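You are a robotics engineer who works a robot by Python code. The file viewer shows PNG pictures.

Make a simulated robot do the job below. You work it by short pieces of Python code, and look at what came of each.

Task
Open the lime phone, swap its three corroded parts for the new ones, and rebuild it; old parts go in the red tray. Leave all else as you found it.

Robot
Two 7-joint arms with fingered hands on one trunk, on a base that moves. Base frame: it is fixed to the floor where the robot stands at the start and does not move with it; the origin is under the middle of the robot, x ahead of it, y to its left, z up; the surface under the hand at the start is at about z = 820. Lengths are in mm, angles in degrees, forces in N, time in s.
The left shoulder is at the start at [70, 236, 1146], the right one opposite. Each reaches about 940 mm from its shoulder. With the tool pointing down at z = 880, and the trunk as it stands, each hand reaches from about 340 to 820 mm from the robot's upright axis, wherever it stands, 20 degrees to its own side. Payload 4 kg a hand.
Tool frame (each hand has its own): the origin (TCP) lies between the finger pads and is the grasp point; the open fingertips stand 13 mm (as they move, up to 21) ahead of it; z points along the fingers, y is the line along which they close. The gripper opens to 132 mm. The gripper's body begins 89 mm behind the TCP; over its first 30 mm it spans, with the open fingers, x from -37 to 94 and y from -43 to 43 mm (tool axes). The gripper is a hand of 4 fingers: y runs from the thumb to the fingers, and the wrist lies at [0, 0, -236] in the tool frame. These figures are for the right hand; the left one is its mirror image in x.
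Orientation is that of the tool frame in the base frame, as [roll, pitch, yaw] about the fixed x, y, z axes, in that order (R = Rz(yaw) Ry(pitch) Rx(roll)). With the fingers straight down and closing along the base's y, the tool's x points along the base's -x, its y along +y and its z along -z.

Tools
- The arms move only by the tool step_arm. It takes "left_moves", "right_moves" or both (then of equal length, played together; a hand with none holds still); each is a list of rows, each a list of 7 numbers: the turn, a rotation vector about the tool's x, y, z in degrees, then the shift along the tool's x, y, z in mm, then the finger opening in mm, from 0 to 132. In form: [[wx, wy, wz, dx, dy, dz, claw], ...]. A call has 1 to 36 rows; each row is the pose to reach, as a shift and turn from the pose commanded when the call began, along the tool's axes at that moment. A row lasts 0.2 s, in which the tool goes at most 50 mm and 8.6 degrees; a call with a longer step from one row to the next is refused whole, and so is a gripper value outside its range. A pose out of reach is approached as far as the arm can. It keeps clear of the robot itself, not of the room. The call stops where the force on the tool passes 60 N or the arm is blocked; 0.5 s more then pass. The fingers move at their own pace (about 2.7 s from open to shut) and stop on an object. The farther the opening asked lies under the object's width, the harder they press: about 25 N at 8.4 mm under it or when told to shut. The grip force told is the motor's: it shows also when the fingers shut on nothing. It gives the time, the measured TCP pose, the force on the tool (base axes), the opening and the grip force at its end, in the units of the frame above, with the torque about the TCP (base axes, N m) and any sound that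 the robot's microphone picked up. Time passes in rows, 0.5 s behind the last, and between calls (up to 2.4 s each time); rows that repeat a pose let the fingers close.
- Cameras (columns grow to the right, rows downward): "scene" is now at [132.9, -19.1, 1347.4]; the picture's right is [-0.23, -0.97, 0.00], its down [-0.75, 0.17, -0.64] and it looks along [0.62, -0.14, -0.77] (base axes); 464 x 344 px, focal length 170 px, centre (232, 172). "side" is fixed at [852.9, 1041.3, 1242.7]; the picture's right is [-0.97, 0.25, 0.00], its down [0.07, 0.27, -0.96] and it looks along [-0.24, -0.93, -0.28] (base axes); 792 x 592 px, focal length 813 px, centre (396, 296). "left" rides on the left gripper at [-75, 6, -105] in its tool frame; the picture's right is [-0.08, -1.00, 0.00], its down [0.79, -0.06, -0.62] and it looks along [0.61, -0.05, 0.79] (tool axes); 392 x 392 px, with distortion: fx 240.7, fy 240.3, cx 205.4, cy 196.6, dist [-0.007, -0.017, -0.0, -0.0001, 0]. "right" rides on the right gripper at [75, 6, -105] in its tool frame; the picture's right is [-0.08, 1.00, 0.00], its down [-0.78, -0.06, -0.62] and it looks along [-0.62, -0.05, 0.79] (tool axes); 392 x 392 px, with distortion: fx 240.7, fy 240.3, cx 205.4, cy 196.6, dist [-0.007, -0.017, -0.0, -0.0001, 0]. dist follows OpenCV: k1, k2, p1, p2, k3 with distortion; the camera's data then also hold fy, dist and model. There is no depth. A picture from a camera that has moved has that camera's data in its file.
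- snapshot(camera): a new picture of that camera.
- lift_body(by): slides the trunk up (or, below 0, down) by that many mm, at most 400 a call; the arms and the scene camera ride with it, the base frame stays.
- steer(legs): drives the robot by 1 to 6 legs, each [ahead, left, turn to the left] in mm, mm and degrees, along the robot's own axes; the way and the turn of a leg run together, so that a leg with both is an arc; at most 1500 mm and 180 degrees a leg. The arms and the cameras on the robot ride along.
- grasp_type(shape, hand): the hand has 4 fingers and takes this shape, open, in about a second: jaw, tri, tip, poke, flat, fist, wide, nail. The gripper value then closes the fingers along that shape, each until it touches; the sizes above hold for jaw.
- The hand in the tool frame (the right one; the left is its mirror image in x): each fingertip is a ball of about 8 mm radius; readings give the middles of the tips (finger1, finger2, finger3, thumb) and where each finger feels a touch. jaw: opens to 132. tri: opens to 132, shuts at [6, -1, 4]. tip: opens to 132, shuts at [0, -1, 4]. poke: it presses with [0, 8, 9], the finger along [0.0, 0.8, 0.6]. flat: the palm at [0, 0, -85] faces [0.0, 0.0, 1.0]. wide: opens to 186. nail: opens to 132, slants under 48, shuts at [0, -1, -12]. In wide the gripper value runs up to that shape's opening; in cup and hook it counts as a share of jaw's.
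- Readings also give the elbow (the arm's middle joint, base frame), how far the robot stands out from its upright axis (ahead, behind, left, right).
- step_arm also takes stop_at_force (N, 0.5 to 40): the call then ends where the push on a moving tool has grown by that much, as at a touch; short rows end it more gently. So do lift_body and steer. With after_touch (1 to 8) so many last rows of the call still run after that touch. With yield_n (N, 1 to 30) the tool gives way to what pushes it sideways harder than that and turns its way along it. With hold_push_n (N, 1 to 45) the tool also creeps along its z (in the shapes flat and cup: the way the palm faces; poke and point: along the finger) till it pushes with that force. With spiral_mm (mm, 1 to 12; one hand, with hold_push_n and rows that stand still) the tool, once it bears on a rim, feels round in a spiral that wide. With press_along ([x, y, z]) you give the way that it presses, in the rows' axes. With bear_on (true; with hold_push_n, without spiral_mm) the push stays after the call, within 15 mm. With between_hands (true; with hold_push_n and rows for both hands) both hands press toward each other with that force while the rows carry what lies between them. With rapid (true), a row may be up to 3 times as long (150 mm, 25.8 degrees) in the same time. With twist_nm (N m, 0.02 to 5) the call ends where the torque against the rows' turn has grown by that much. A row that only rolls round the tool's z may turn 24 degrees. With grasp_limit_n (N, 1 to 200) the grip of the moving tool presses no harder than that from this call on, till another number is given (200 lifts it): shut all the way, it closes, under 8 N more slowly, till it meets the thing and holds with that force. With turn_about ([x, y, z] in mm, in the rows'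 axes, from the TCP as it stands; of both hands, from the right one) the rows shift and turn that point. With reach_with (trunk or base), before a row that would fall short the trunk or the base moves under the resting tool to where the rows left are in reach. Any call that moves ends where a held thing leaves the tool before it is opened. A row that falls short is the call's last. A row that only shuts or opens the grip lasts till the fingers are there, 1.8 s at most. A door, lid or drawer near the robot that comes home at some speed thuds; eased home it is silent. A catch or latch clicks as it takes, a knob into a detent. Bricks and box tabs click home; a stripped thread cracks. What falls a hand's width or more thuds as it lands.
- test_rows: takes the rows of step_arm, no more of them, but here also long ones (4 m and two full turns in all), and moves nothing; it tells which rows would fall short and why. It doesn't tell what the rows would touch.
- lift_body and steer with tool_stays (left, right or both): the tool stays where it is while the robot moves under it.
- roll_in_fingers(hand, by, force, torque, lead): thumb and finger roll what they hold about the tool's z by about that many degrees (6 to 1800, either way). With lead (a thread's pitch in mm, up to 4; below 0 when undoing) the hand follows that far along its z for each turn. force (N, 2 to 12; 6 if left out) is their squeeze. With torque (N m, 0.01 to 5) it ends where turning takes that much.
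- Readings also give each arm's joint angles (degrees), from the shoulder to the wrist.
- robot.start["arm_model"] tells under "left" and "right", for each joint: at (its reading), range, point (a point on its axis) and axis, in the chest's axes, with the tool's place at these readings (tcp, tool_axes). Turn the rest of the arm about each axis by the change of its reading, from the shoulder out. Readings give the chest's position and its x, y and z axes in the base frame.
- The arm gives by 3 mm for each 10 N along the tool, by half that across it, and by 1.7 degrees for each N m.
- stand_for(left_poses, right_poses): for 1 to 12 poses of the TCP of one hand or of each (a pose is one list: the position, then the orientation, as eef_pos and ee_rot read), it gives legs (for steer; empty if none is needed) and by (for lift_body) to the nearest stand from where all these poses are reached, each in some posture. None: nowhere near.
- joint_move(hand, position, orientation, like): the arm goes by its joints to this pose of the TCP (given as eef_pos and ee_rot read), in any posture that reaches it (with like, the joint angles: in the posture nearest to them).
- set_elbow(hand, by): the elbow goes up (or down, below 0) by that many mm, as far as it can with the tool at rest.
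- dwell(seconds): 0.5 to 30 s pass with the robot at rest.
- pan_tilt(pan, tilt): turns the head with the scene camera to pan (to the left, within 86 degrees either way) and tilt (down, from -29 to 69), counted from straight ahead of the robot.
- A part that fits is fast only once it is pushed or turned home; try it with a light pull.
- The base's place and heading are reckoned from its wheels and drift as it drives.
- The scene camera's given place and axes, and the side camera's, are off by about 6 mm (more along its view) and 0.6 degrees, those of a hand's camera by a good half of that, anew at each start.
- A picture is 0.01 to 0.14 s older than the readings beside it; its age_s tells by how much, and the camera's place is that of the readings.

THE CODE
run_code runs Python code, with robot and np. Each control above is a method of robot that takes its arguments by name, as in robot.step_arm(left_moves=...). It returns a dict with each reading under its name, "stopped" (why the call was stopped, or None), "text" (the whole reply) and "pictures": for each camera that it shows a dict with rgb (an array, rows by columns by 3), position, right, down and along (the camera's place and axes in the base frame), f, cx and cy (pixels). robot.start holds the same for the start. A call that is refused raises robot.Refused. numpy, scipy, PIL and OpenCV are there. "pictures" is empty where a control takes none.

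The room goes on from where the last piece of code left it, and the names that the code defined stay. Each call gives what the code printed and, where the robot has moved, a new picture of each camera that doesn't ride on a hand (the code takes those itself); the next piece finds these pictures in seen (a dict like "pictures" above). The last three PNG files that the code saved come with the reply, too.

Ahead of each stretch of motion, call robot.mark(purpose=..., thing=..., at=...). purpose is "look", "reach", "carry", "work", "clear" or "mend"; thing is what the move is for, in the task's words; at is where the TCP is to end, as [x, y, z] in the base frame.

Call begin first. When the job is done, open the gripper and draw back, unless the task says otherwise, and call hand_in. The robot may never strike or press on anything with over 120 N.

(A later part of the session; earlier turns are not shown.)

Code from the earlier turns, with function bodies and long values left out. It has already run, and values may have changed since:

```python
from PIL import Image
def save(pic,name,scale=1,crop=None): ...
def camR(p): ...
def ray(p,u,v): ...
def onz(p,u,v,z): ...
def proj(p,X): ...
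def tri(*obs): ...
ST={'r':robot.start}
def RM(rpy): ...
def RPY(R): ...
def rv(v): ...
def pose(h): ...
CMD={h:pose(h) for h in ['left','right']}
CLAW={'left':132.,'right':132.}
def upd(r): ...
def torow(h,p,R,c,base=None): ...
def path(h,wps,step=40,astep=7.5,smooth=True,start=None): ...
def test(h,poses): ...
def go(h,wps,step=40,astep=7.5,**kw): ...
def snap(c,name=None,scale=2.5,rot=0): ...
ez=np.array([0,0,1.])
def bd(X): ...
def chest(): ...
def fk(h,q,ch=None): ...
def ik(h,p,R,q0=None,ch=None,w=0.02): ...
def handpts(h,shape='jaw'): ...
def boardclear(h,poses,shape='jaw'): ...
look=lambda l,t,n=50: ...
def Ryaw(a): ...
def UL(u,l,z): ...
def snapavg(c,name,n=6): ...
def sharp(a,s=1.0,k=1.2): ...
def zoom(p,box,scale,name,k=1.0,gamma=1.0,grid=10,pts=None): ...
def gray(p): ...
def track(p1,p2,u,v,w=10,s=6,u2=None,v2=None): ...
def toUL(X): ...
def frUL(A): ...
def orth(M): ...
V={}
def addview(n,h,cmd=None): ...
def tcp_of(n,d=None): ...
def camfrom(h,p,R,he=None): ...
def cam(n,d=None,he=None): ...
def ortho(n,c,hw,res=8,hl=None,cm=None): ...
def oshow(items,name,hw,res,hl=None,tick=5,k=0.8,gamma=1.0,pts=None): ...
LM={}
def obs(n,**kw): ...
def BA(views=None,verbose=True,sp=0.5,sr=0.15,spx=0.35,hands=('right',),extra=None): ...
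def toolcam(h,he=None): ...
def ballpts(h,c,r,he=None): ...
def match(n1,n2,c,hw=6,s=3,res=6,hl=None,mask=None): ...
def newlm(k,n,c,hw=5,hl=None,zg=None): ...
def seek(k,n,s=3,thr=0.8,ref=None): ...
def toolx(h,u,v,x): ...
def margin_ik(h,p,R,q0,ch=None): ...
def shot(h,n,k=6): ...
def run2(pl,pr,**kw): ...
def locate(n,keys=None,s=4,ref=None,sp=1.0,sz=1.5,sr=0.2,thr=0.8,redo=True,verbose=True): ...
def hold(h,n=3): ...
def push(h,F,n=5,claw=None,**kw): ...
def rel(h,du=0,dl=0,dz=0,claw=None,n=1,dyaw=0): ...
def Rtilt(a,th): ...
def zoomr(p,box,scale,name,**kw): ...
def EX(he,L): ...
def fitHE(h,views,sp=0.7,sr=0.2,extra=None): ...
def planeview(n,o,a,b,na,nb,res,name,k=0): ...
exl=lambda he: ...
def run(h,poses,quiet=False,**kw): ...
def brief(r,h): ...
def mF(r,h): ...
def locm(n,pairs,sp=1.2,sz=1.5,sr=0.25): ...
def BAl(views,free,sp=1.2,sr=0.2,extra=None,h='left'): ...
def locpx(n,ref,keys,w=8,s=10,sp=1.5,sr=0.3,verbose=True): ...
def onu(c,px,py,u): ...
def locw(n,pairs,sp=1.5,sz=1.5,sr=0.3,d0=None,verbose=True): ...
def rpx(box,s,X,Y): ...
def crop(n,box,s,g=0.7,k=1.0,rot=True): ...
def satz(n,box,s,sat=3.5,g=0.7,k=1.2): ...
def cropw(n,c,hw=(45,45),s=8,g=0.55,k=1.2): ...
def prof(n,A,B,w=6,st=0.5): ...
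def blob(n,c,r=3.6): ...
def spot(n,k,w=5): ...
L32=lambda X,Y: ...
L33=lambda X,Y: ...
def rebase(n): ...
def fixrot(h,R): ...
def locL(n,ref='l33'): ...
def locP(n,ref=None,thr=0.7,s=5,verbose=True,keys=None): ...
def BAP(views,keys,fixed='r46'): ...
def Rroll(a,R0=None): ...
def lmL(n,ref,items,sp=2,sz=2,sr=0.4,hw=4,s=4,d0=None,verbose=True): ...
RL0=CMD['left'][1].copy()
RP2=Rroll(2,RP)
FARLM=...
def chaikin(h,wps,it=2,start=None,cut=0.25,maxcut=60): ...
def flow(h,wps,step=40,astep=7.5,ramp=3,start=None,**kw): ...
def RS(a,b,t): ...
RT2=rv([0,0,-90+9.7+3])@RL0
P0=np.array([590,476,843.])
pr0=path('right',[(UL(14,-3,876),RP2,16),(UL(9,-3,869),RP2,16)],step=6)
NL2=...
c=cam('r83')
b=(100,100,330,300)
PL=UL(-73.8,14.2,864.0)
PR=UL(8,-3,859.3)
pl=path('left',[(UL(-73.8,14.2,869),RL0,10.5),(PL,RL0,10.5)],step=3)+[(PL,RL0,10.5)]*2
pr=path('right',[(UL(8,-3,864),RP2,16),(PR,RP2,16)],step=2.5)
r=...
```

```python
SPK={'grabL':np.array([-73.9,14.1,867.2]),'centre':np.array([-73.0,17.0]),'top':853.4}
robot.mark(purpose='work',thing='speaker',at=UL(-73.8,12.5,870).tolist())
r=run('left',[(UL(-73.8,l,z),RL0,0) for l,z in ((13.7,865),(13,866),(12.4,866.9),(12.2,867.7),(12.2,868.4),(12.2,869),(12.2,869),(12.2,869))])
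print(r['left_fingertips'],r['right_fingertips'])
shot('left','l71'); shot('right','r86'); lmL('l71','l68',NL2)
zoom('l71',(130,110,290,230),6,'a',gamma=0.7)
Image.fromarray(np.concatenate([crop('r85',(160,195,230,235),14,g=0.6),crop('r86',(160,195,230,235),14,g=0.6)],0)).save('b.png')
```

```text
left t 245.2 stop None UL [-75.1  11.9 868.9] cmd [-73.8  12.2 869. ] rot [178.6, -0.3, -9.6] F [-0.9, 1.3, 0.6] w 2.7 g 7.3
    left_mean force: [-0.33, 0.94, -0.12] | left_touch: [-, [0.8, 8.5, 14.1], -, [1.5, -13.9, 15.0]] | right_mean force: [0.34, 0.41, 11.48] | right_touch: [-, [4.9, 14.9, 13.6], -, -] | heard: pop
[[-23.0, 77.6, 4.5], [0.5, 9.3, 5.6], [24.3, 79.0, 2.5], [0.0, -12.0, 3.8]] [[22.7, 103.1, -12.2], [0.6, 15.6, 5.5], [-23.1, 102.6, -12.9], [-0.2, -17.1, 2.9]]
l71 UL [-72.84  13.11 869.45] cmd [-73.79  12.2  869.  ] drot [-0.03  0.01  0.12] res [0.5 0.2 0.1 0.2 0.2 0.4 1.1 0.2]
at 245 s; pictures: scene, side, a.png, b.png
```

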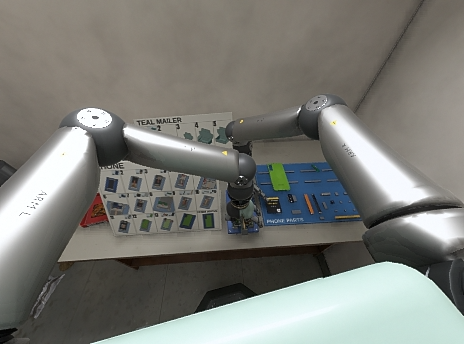

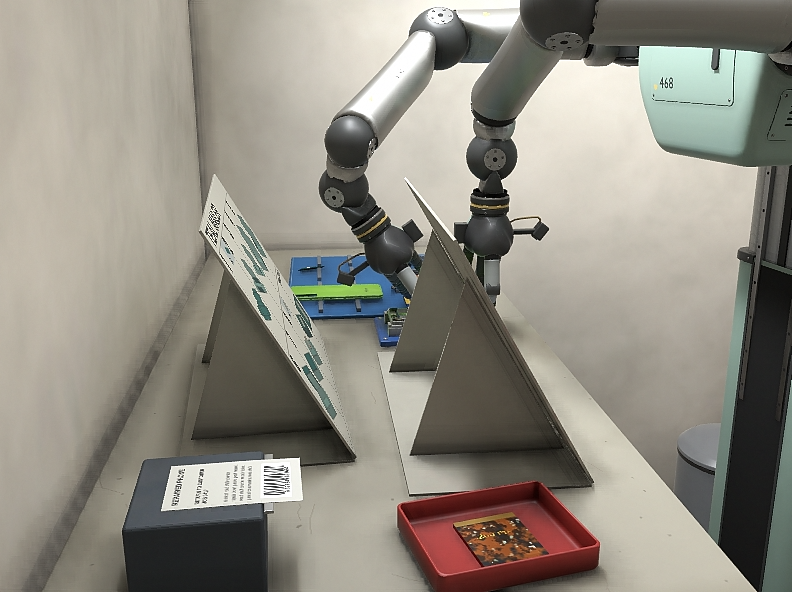

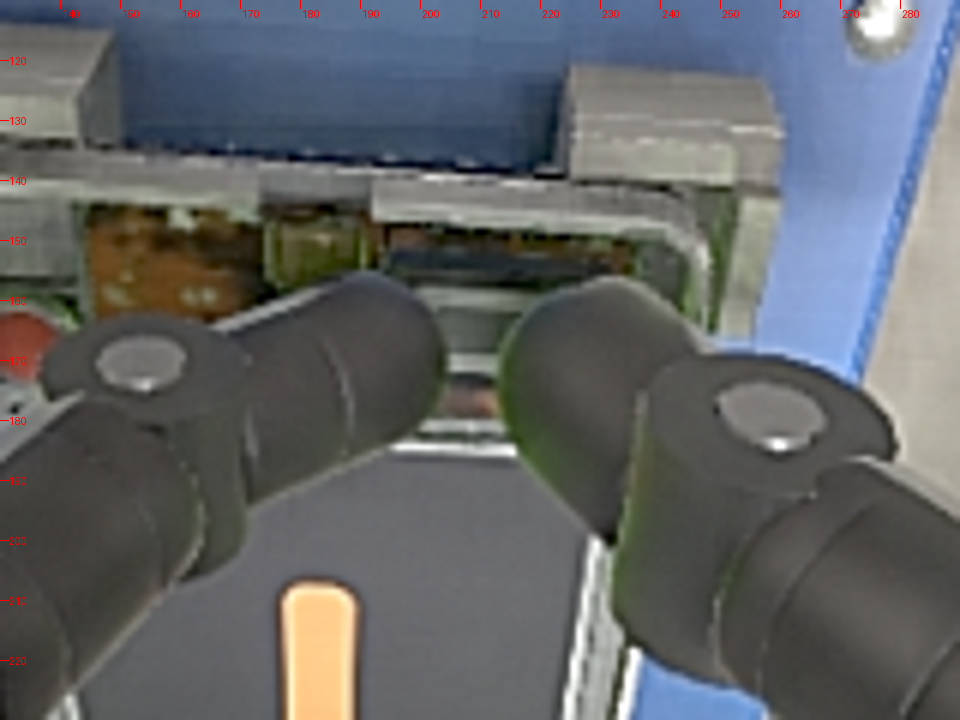

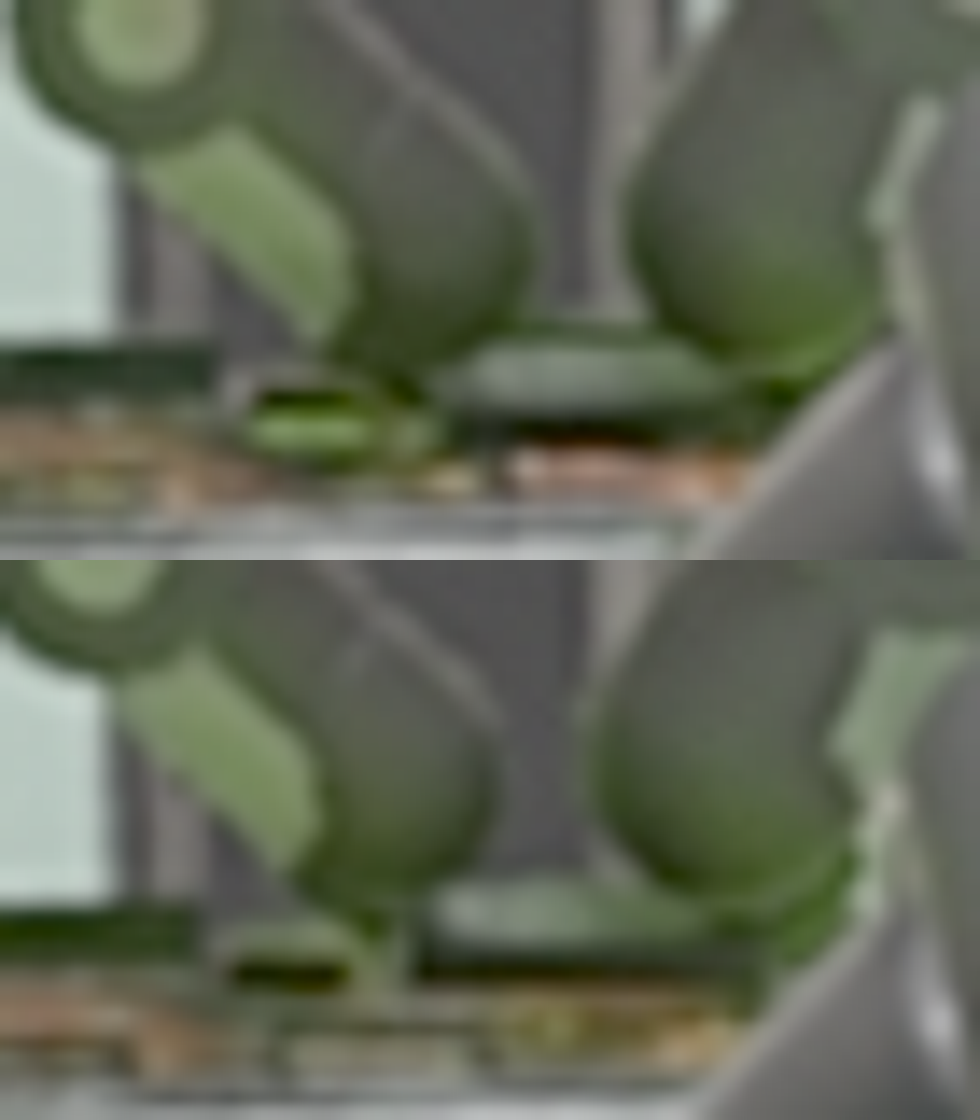

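```python
robot.mark(purpose='carry',thing='speaker',at=UL(-72,13.5,879).tolist())
r=run('left',[(UL(u,l,z),RL0,0) for u,l,z in ((-73.6,13.2,870.5),(-73.2,13.6,873),(-72.6,13.6,876.5),(-72,13.6,879))])
print(r['left_fingertips'],r['right_fingertips'])
shot('left','l72'); shot('right','r87'); lmL('l72','l68',NL2)
zoom('l72',(110,100,290,230),5,'a',gamma=0.7)
Image.fromarray(crop('r87',(150,185,250,240),10,g=0.6)).save('b.png')
```

```text
left t 246.4 stop None UL [-73.   14.2 879.1] cmd [-72.   13.6 879. ] rot [178.6, -0.5, -9.6] F [-0.4, -0.3, 0.5] w 2.7 g 7.4
    left_touch: [-, [0.8, 8.3, 13.8], -, [2.3, -14.1, 15.6]] | right_touch: [-, [5.1, 15.2, 13.8], -, -]
[[-23.0, 77.6, 4.5], [0.5, 9.3, 5.6], [24.3, 79.0, 2.5], [0.0, -12.0, 3.8]] [[22.7, 103.1, -12.2], [0.6, 15.6, 5.5], [-23.1, 102.6, -12.9], [-0.2, -17.1, 2.9]]
l72 UL [-71.05  13.92 878.73] cmd [-71.99  13.6  879.  ] drot [0.04 0.   0.16] res [0.3 0.2 0.2 0.  0.1 0.  0.1 0.3 0.4]
at 246 s; pictures: scene, side, a.png, b.png
```

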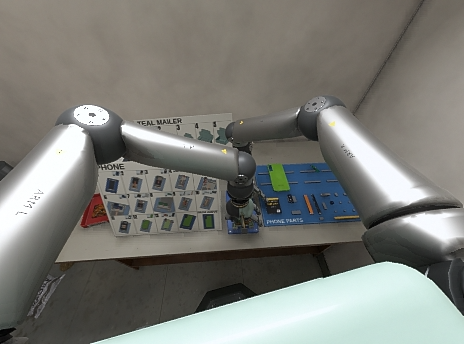

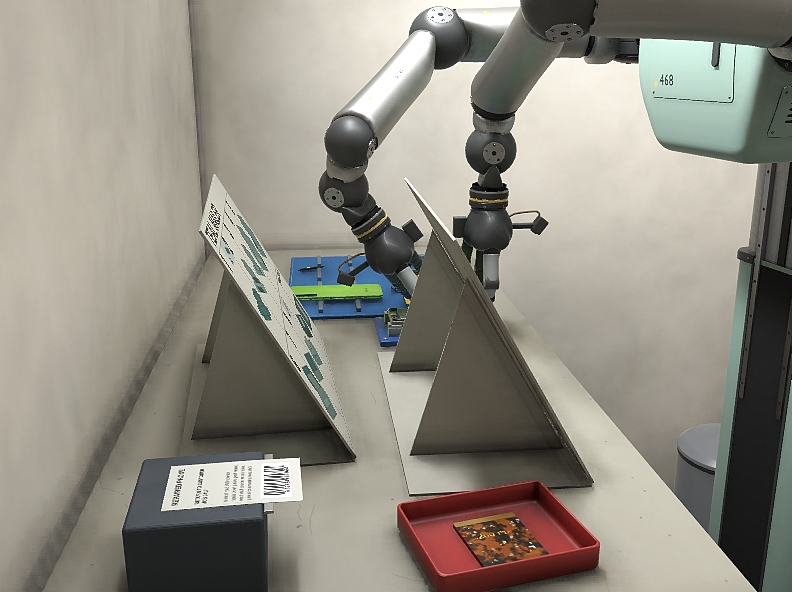

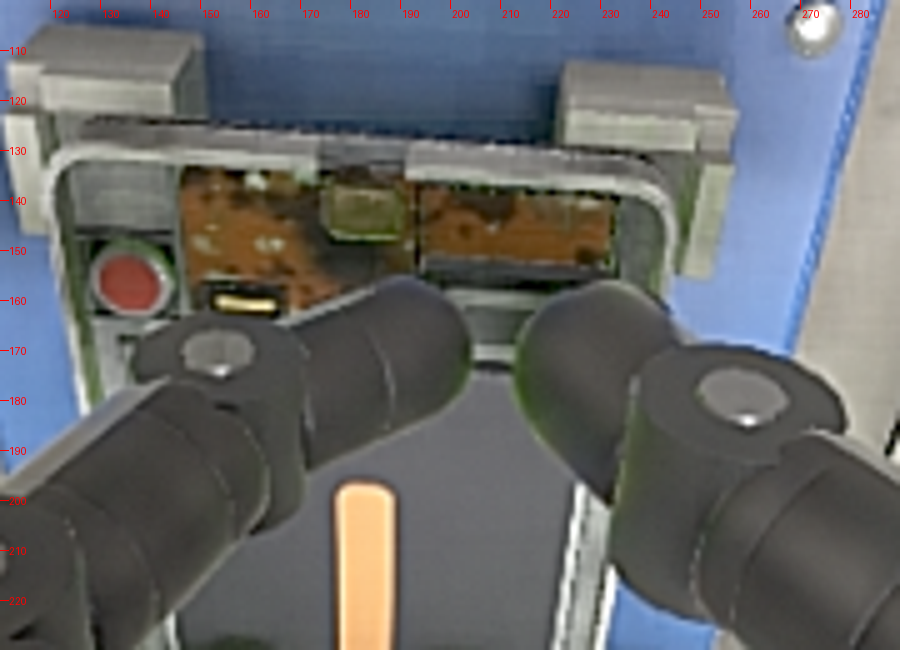

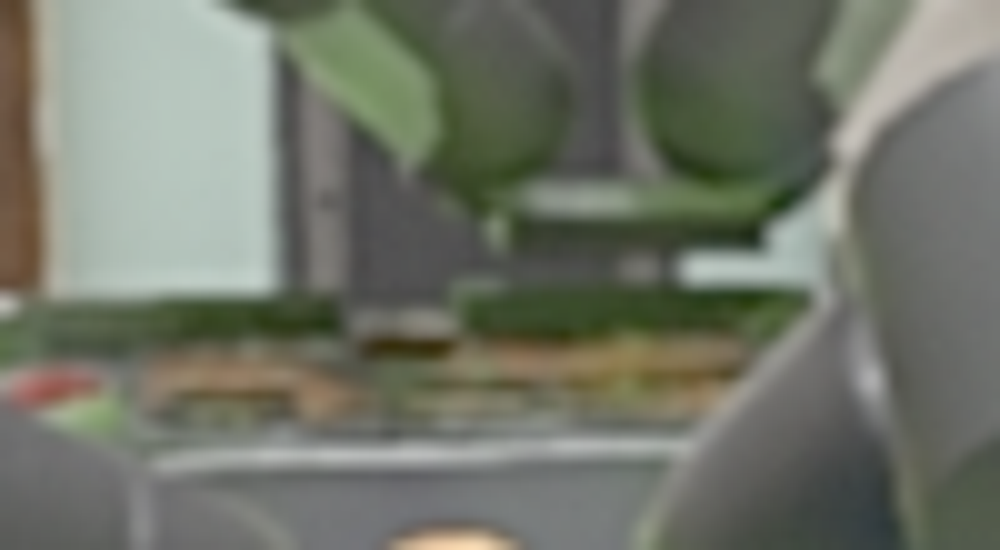

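```python
PS=UL(-44.5,11,866.0)
robot.mark(purpose='carry',thing='speaker',at=PS.tolist())
r=run('left',flow('left',[(UL(-58,12.5,880),RL0,0),(UL(-44.5,11,877),RL0,0),(UL(-44.5,11,868.5),RL0,0)],step=9,ramp=1)+[(PS+ez*1,RL0,0)]+[(PS,RL0,0)]*3,grasp_limit_n=5)
print(r['left_fingertips'],r['right_fingertips'])
shot('left','l73'); shot('right','r88'); lmL('l73','l62',FARLM[:7]+[(-76,-1,852.4)],d0=np.r_[0,0,0,V['l72']['d'][3:]])
zoom('l73',(110,70,320,260),5,'a',gamma=0.7)
Image.fromarray(crop('r88',(150,175,250,230),10,g=0.6)).save('b.png')
```

```text
left t 248.2 stop None UL [-45.8  10.7 866.2] cmd [-44.5  11.  866. ] rot [178.6, -0.5, -9.6] F [-0.4, 0.6, -0.1] w 2.3 g 5.1
    left_mean force: [-0.25, -0.08, -0.03] | left_touch: [-, [0.8, 7.6, 15.1], -, [1.4, -14.5, 14.9]] | right_mean force: [0.02, -0.07, 11.66] | right_touch: [-, [5.3, 14.5, 15.2], -, -]
[[-23.7, 80.9, 1.6], [-0.9, 10.4, 6.4], [23.0, 81.2, 2.0], [0.0, -12.0, 3.8]] [[22.7, 103.1, -12.2], [0.6, 15.6, 5.5], [-23.1, 102.6, -12.9], [-0.2, -17.1, 2.9]]
l73 UL [-43.59  11.61 865.85] cmd [-44.5  11.  866. ] drot [ 0.12 -0.    0.06] res [0.1 0.1 1.2 0.1 1. ]
at 248 s; pictures: scene, side, a.png, b.png
```

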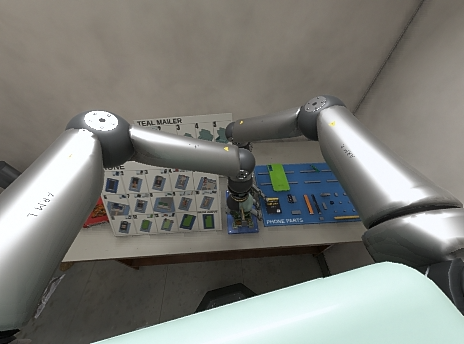

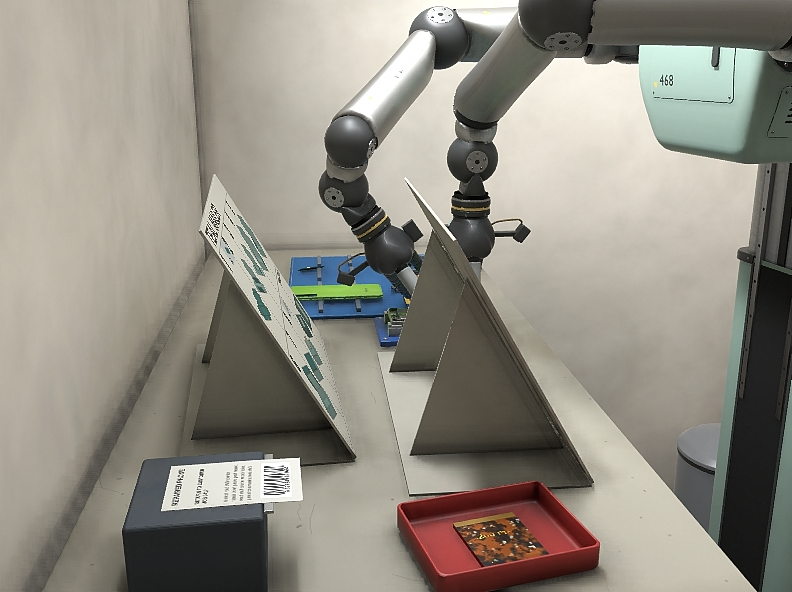

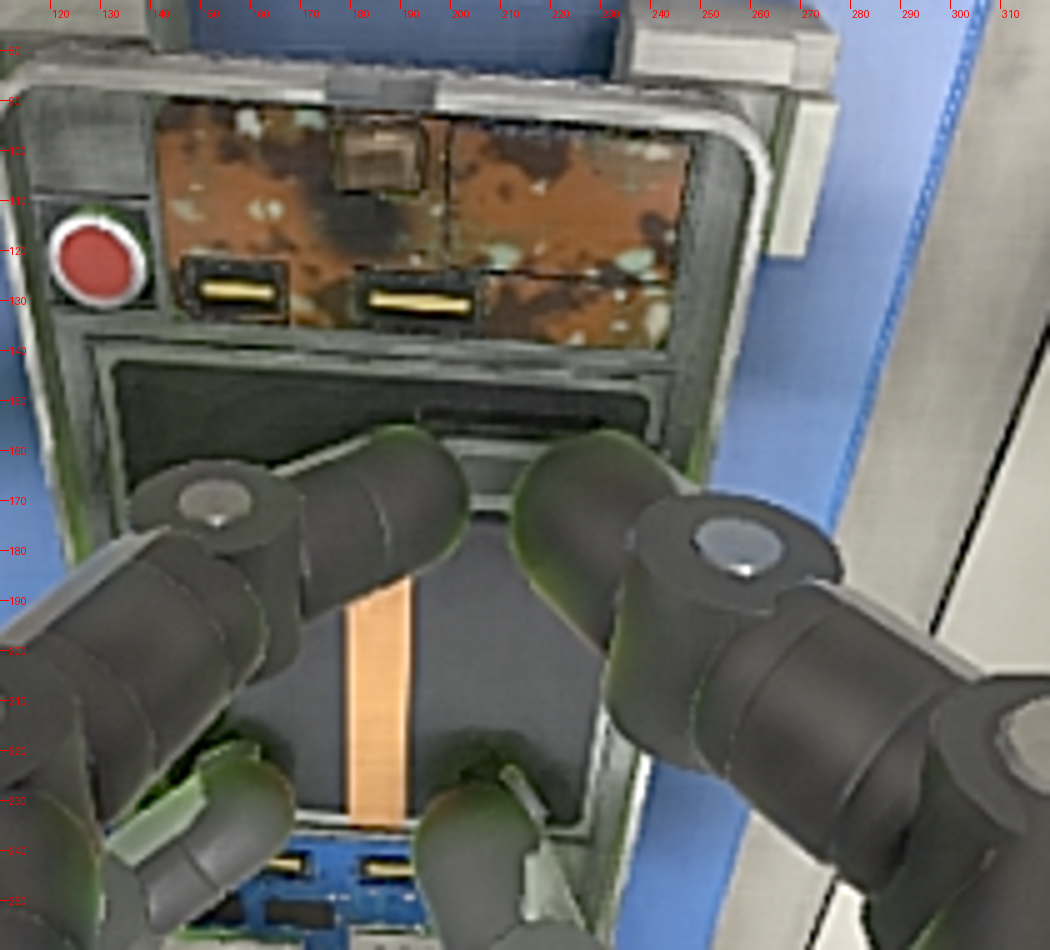

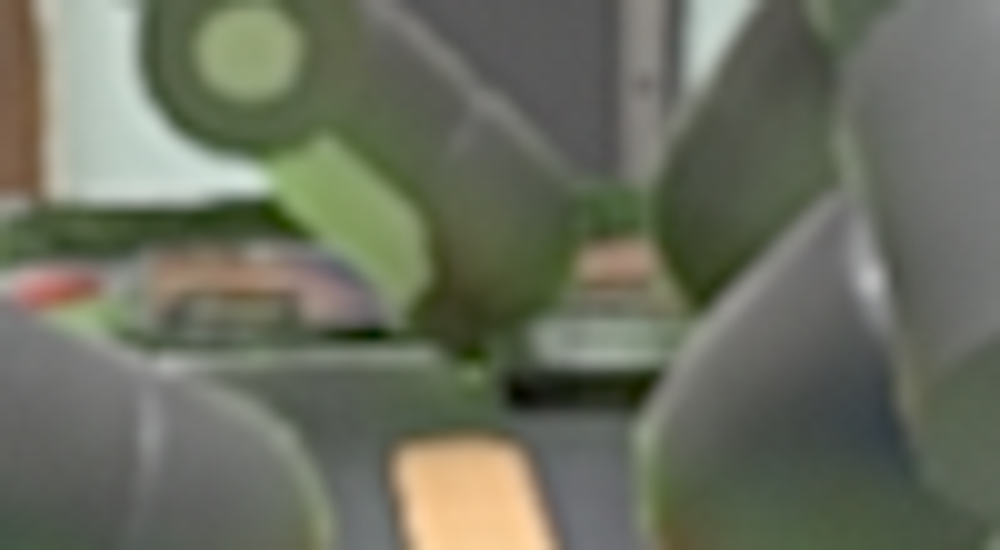

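```python
PS=UL(-44.5,11,865.0)
r=run('left',[(PS,RL0,0)]*3)
SPK['park']=np.array([-44.5,11,865.0])
robot.mark(purpose='clear',thing='speaker',at=UL(-78,-6,895).tolist())
r=run('left',[(PS,RL0,10),(PS+ez*3,RL0,10)]+flow('left',[(UL(-47,10,882),RL0,20),(UL(-80,-6,897),RL0,50)],step=12,ramp=1,start=(PS+ez*3,RL0)))
shot('left','l74'); lmL('l74','l62',FARLM[:7]+[(-76,-1,852.4),LM['sBL'],LM['sBR']],d0=np.r_[0,0,0,V['l72']['d'][3:]])
upd(robot.grasp_type(shape='nail',hand='left')); CLAW['left']=132
RL4=Rroll(-2.0,RL0)
robot.mark(purpose='reach',thing='old sub board',at=UL(-75,-2,848).tolist())
r=run('left',[(UL(-80+0.5*i,-6+0.4*i,897-2.2*i),RS(RL0,RL4,i/10),132-12.5*i) for i in range(1,11)]+[(UL(-75,-2,z),RL4,7) for z in (871,866,861,857,857)])
print(r['left_fingertips'])
shot('left','l75'); shot('right','r89'); lmL('l75','l74',NL2[:4]+NL2[5:])
zoom('l75',(120,100,300,240),5,'a',gamma=0.7)
Image.fromarray(crop('r89',(160,185,260,240),10,g=0.6)).save('b.png')
oshow([('l74',(-55,0,851))],'c',34,12,hl=42,tick=2,gamma=0.6)
```

```text
left t 248.9 stop None UL [-45.8  11.1 865.9] cmd [-44.5  11.  865. ] rot [178.6, -0.5, -9.6] F [-0.1, 0.6, 2.7] w 2.6 g 4.6
    left_mean force: [0.38, -0.08, 0.58] | left_touch: [-, [1.1, 9.4, 15.4], -, [2.1, -12.6, 14.2]] | right_mean force: [0.41, 0.25, 11.39] | right_touch: [-, [4.6, 15.3, 13.5], -, -]
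left t 251.4 stop None UL [-81.5  -5.1 897.2] cmd [-80.  -6. 897.] rot [178.6, -0.5, -9.6] F [-0.4, -0.4, -0.4] w 43.0 g 0.2
    right_touch: [-, [4.9, 14.9, 14.7], -, -]
l74 UL [-79.77  -4.18 897.46] cmd [-79.99  -6.   897.  ] drot [-0.38 -0.09  0.18] res [0.1 0.9 0.3 1.2 0.3 0.3 0.5]
left t 255.8 stop None UL [-78.1  -2.2 858.3] cmd [-75.  -2. 857.] rot [176.7, -0.5, -9.4] F [0.0, -0.2, 0.8] w 8.3 g 0.1
    right_touch: [-, [3.7, 15.2, 13.7], -, -]
[[-22.8, 101.9, -12.6], [0.0, 10.7, -11.7], [22.9, 103.5, -11.6], [-0.3, -16.2, -12.1]]
l75 UL [-74.85  -1.22 856.71] cmd [-74.99  -2.   857.  ] drot [-0.49  0.19  0.09] res [0.2 0.5 3.8 0.6]
at 256 s; pictures: scene, side, a.png, b.png, c.png
```

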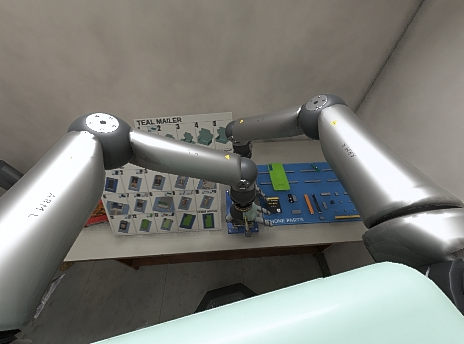

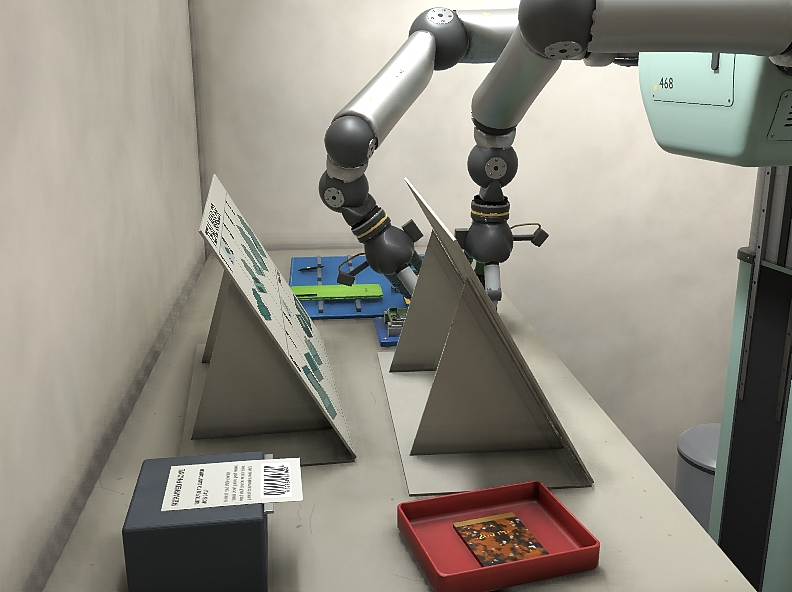

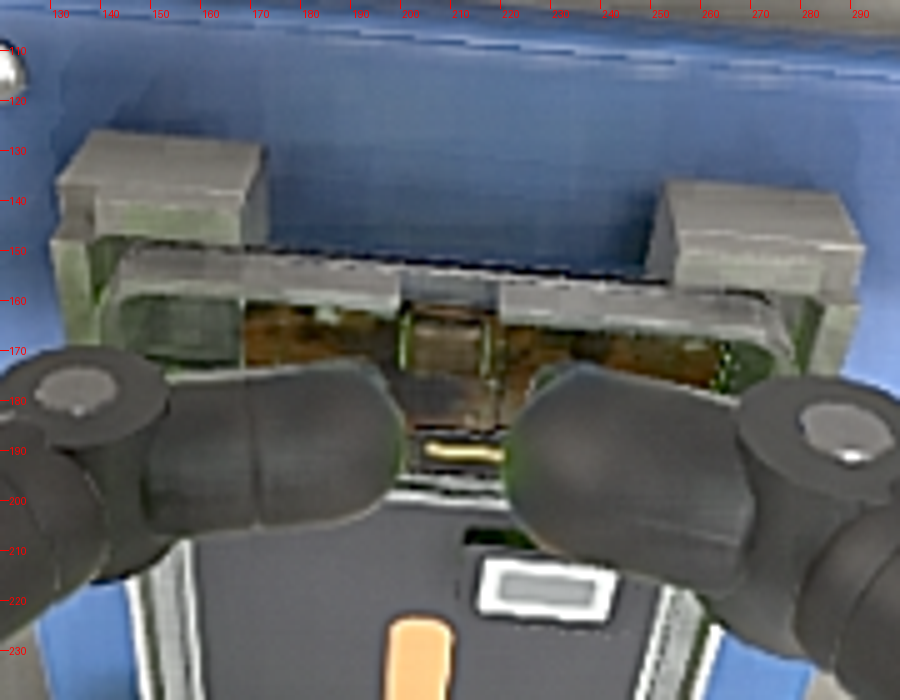

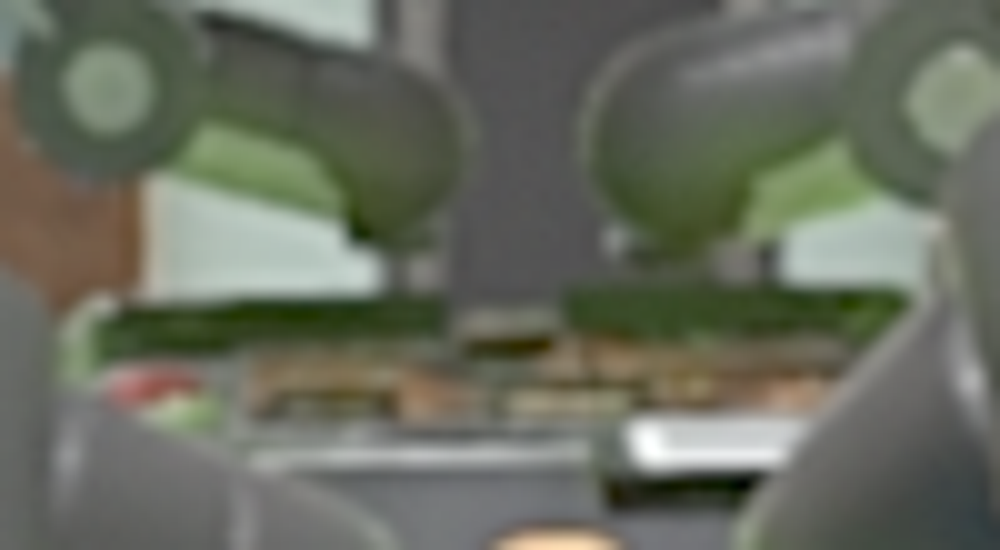

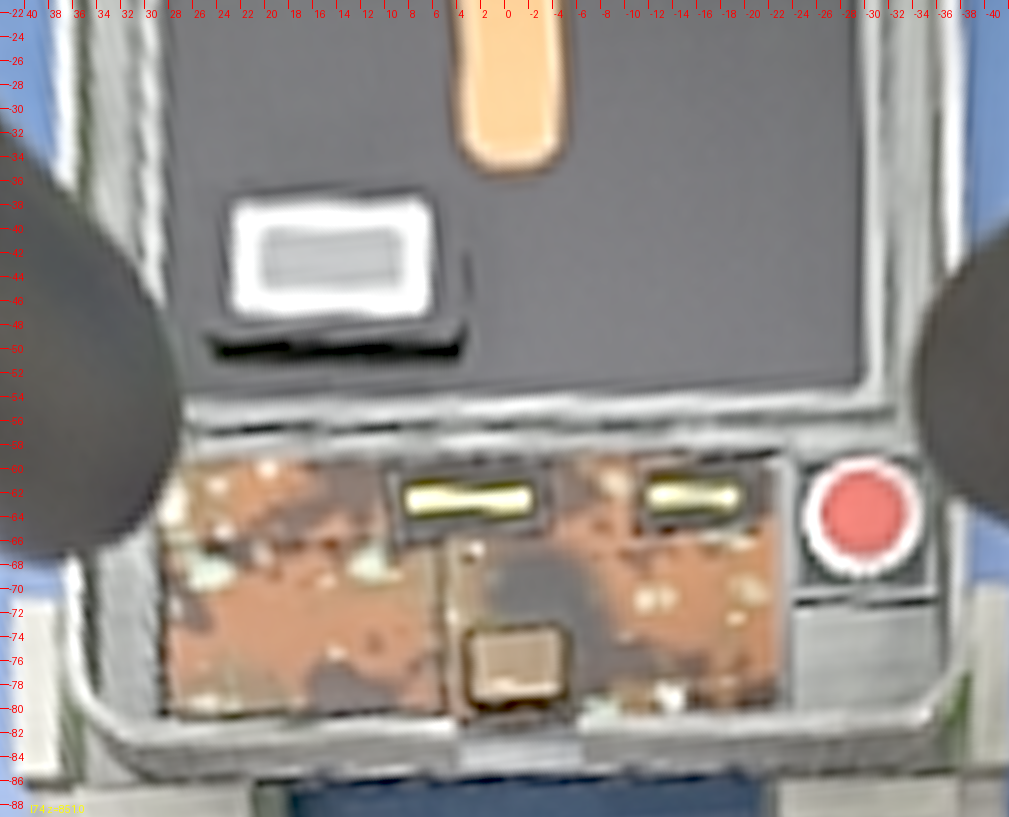

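```python
PL=UL(-74.4,-3.3,847.9)
robot.mark(purpose='reach',thing='old sub board',at=PL.tolist())
r=run('left',[(UL(-74.5,-3,854),RS(RL4,RL0,0.6),7),(UL(-74.4,-3.3,851),RL0,7),(UL(-74.4,-3.3,849),RL0,7)]+[(PL,RL0,7)]*3)
shot('right','r90')
if not r['stopped'] and mF(r,'left')[2]<6:
    r=run('left',[(PL,RL0,0)]*4,grasp_limit_n=7)
print(r['left_fingertips'])
shot('left','l76'); shot('right','r91'); lmL('l76','l75',NL2[:3]+NL2[5:])
zoom('l76',(120,100,300,240),5,'a',gamma=0.7)
Image.fromarray(np.concatenate([crop('r90',(160,190,260,230),10,g=0.6),crop('r91',(160,190,260,230),10,g=0.6)],0)).save('b.png')
```

```text
left t 257.3 stop None UL [-75.4  -3.8 847.7] cmd [-74.4  -3.3 847.9] rot [178.6, -0.6, -9.4] F [0.3, 0.3, -0.5] w 7.5 g 0.0
    left_mean force: [-0.16, 0.11, 0.15] | right_mean force: [-0.25, -0.01, 10.77] | right_touch: [-, [4.5, 15.2, 13.8], -, -]
left t 258.8 stop None UL [-75.4  -3.6 847.7] cmd [-74.4  -3.3 847.9] rot [178.6, -0.6, -9.4] F [0.5, 0.2, 0.4] w 2.9 g 7.2
    left_mean force: [0.34, 0.57, 0.74] | left_touch: [-, [-2.7, 2.9, -4.0], -, [-2.3, -6.0, -3.6]] | right_mean force: [-0.25, 0.22, 11.42] | right_touch: [-, [5.1, 14.9, 13.9], -, -]
[[-23.4, 88.6, -1.5], [0.5, 8.9, -11.3], [22.6, 87.1, -0.7], [-0.4, -12.0, -12.5]]
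l76 UL [-73.37  -2.2  847.9 ] cmd [-74.39  -3.3  847.9 ] drot [-0.61  0.16  0.17] res [1.5 0.1 0.1 0.3 4.  0.3]
at 259 s; pictures: scene, side, a.png, b.png
```

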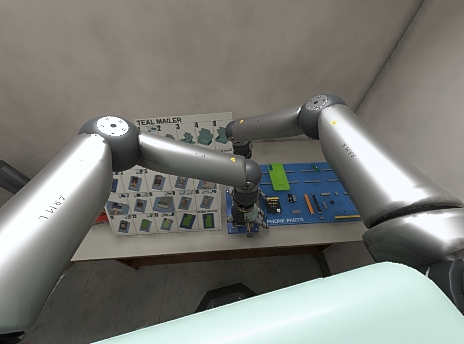

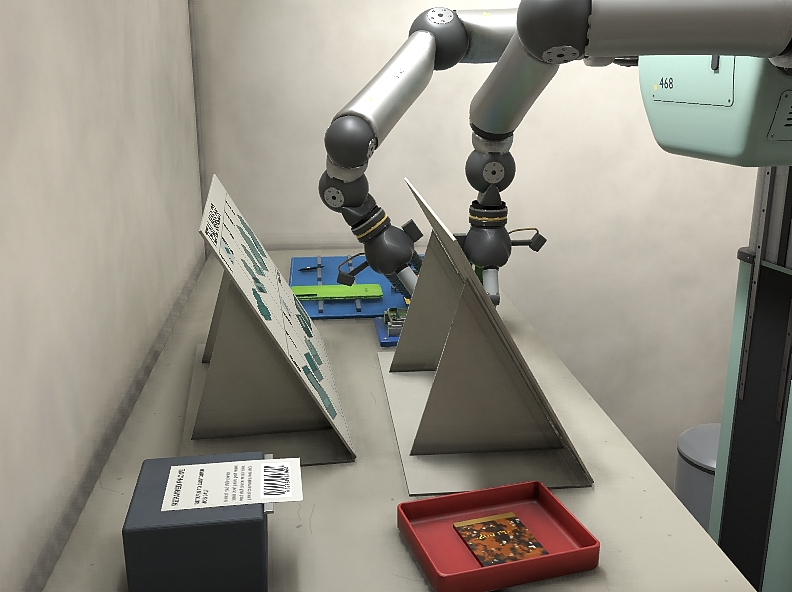

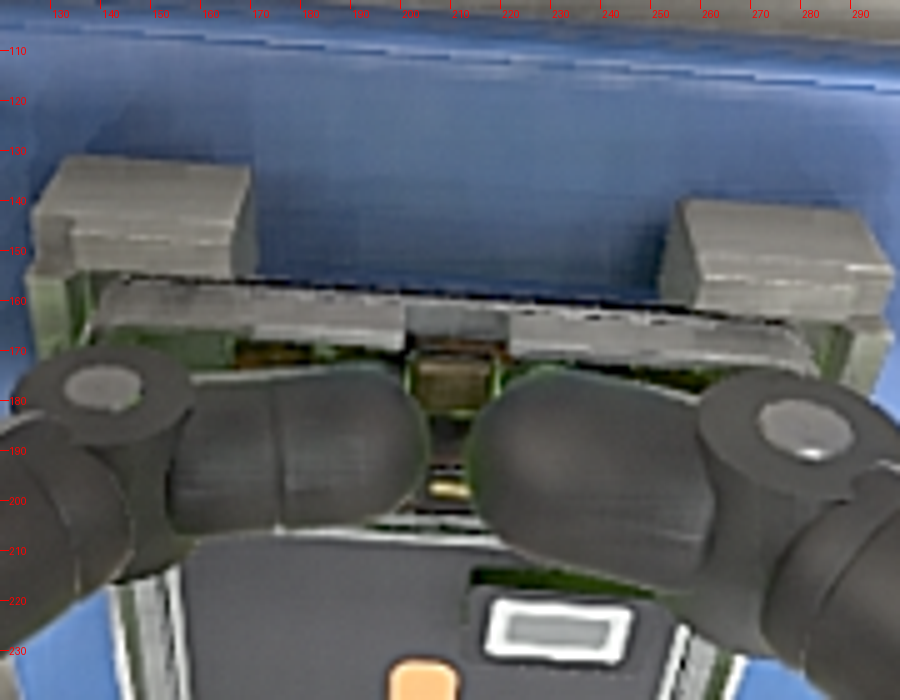

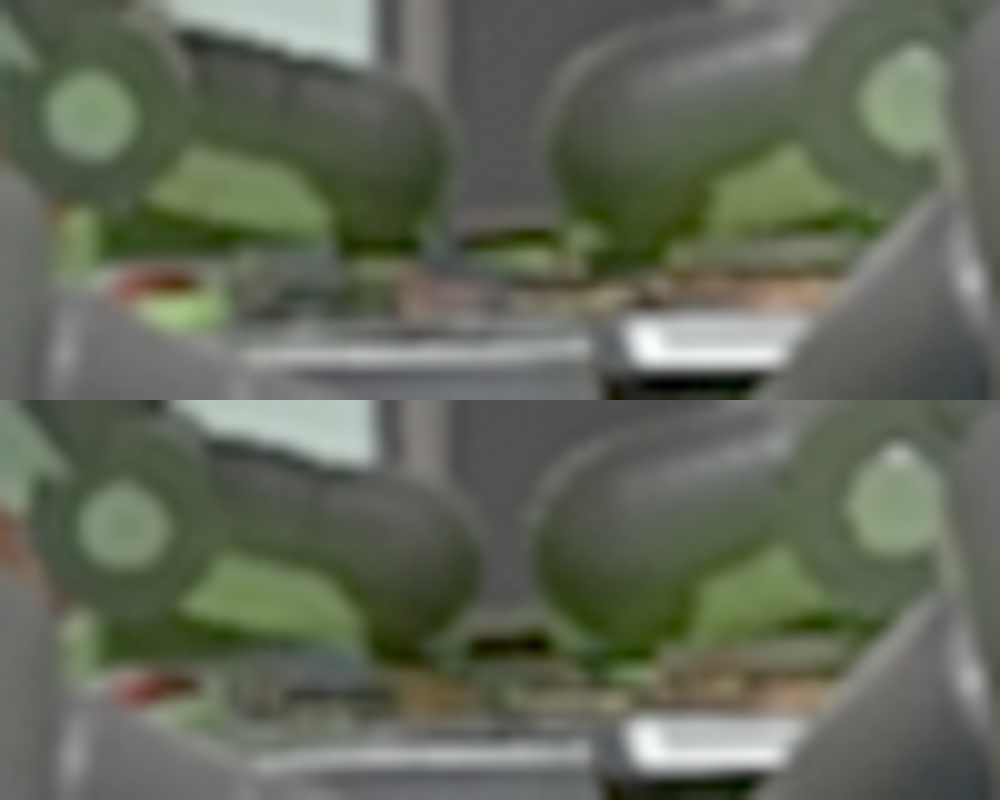

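```python
SUB={'grabL':np.array([-74.0,-2.4,847.9])}
robot.mark(purpose='work',thing='old sub board',at=UL(-74.2,-3.3,852).tolist())
r=run('left',[(UL(u,l,z),RL0,0) for u,l,z in ((-74.4,-3.3,848.6),(-74.2,-3.6,849.4),(-74,-3.9,850.1),(-74,-4.2,850.8),(-74,-4.2,851.2),(-74,-4.2,851.2),(-74,-4.2,851.2))])
print(r['left_fingertips'])
shot('left','l77'); shot('right','r92'); lmL('l77','l75',NL2[:3]+NL2[5:])
zoom('l77',(120,100,300,240),5,'a',gamma=0.7)
Image.fromarray(np.concatenate([crop('r91',(160,190,260,230),10,g=0.6),crop('r92',(160,190,260,230),10,g=0.6)],0)).save('b.png')
```

```text
left t 260.3 stop None UL [-76.2  -3.2 850.5] cmd [-74.   -4.2 851.2] rot [178.5, -0.5, -9.3] F [1.0, 0.6, -0.1] w 2.0 g 7.1
    left_mean force: [-0.37, 0.97, -0.25] | left_touch: [-, [-1.1, 2.8, -3.5], -, [-2.0, -6.2, -3.0]] | right_mean force: [-0.85, 0.53, 10.18] | right_touch: [-, [6.0, 14.9, 14.0], -, -] | heard: pop
[[-23.7, 79.0, 2.5], [0.5, 8.9, -11.3], [22.4, 79.4, 2.3], [-0.4, -12.0, -12.5]]
l77 UL [-72.84  -2.59 851.52] cmd [-73.99  -4.2  851.2 ] drot [-1.11  0.28 -0.06] res [4.2 0.3 0.3 0.1 0.6 0.3 1.2 4.1]
at 260 s; pictures: scene, side, a.png, b.png
```

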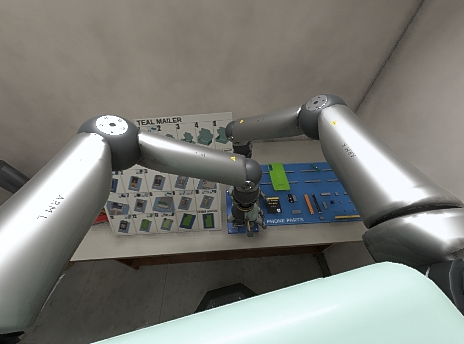

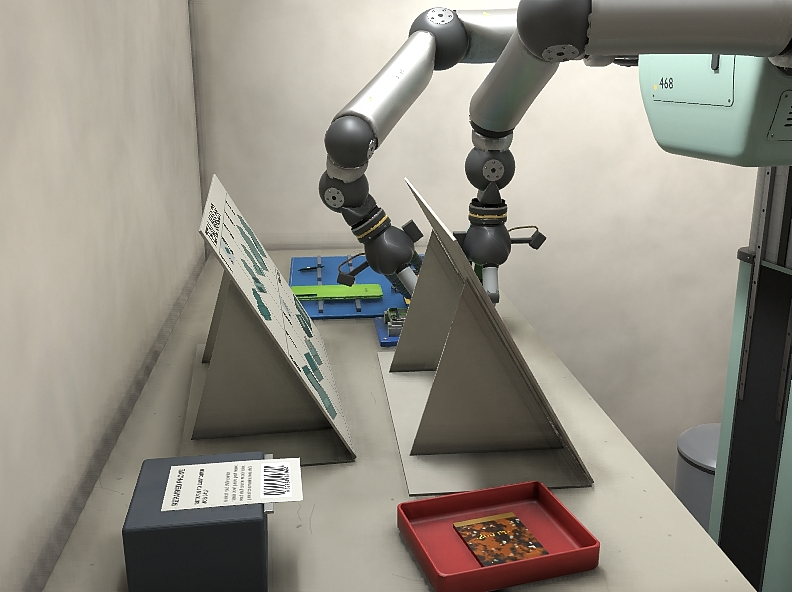

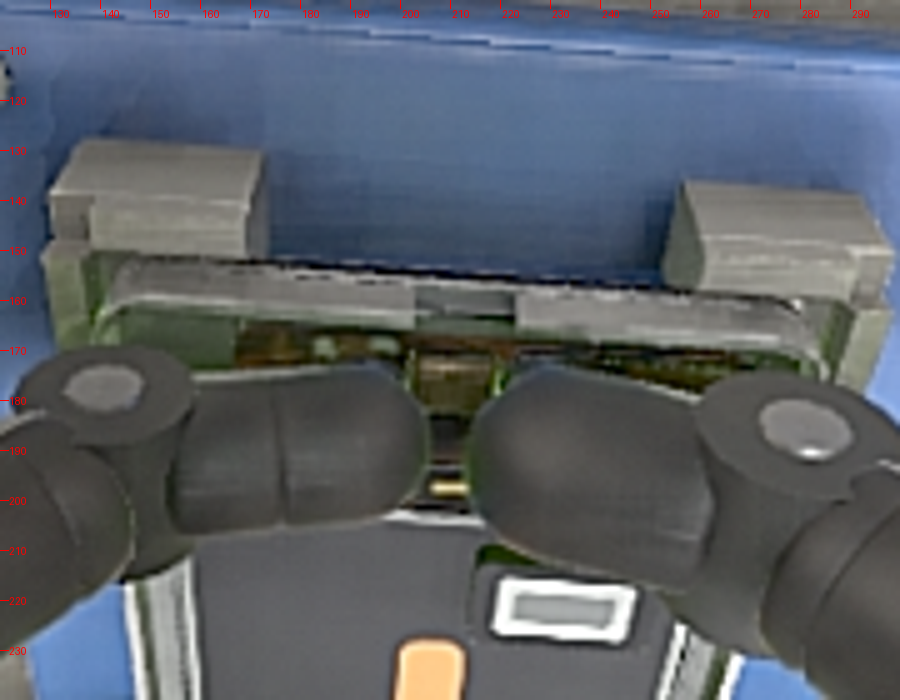

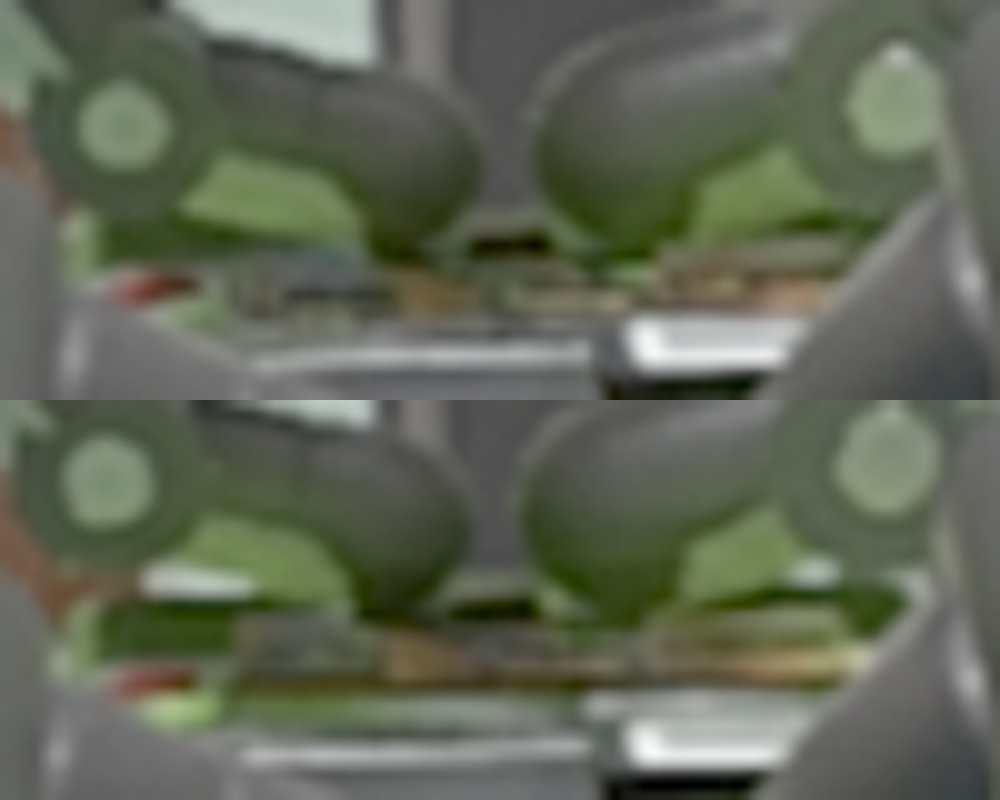

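```python
for n in ['r77','r78','r80','r82','r81']:
    locP(n,ref='r55' if n=='r77' else 'r77',thr=0.6,s=6)
ims=[]
for n in ['r46','r67','r77','r82']:
    q=proj(cam(n),frUL(np.array([62,26,853.5])))[0]; x,y=int(q[0]),int(q[1]); box=(x-35,y-35,x+35,y+35); print(n,box,toUL(cam(n)['position']))
    ims.append(crop(n,box,9,g=0.6,k=1.2))
Image.fromarray(np.concatenate([np.concatenate(ims[:2],1),np.concatenate(ims[2:],1)],0)).save('a.png')
oshow([('r46',(62,22,854)),('r67',(62,22,854)),('r77',(62,22,854))],'b',22,12,hl=19,tick=2,gamma=0.6)
```

```text
r77 UL [ 41.62  -1.9  873.23] cmd [ 42.  -1. 873.] drot [ 0.   -0.02 -0.04] res {'sh1': 0.2, 'sh2': 0.2, 'mb1': 0.2, 'mb4': 0.3, 'silv': 0.5}
r78 UL [ 39.28   0.52 864.78] cmd [ 39.8   0.  862.5] drot [ 0.32 -0.04  0.1 ] res {'sh1': 0.6, 'sh2': 0.5, 'fc': 3.1, 'mb4': 0.4, 'silv': 0.3, 'ear': 0.2}
r80 UL [ 40.25   0.29 864.56] cmd [ 38.01   0.27 859.6 ] drot [0.23 0.08 0.17] res {'sh1': 0.4, 'fc': 3.3, 'sh2': 0.5, 'mb4': 0.1, 'silv': 0.0}
r82 UL [ 40.1   -7.2  878.06] cmd [ 38.   -8.5 878.8] drot [-0.07  0.09 -0.13] res {'sh1': 0.1, 'sh2': 0.2, 'mb1': 0.6, 'chip': 0.2, 'mb4': 0.2, 'silv': 0.4}
r81 UL [ 39.89  -6.59 862.35] cmd [ 38.   -8.5 858.8] drot [-0.    0.02  0.02] res {'sh1': 0.4, 'sh2': 0.5}
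r46 (84, 83, 154, 153) [ 95.37 -14.6  955.02]
r67 (114, 103, 184, 173) [109.06   1.93 965.03]
r77 (99, 95, 169, 165) [154.15 -10.03 915.04]
r82 (89, 83, 159, 153) [152.69 -16.87 919.4 ]
at 260 s; pictures: a.png, b.png
```

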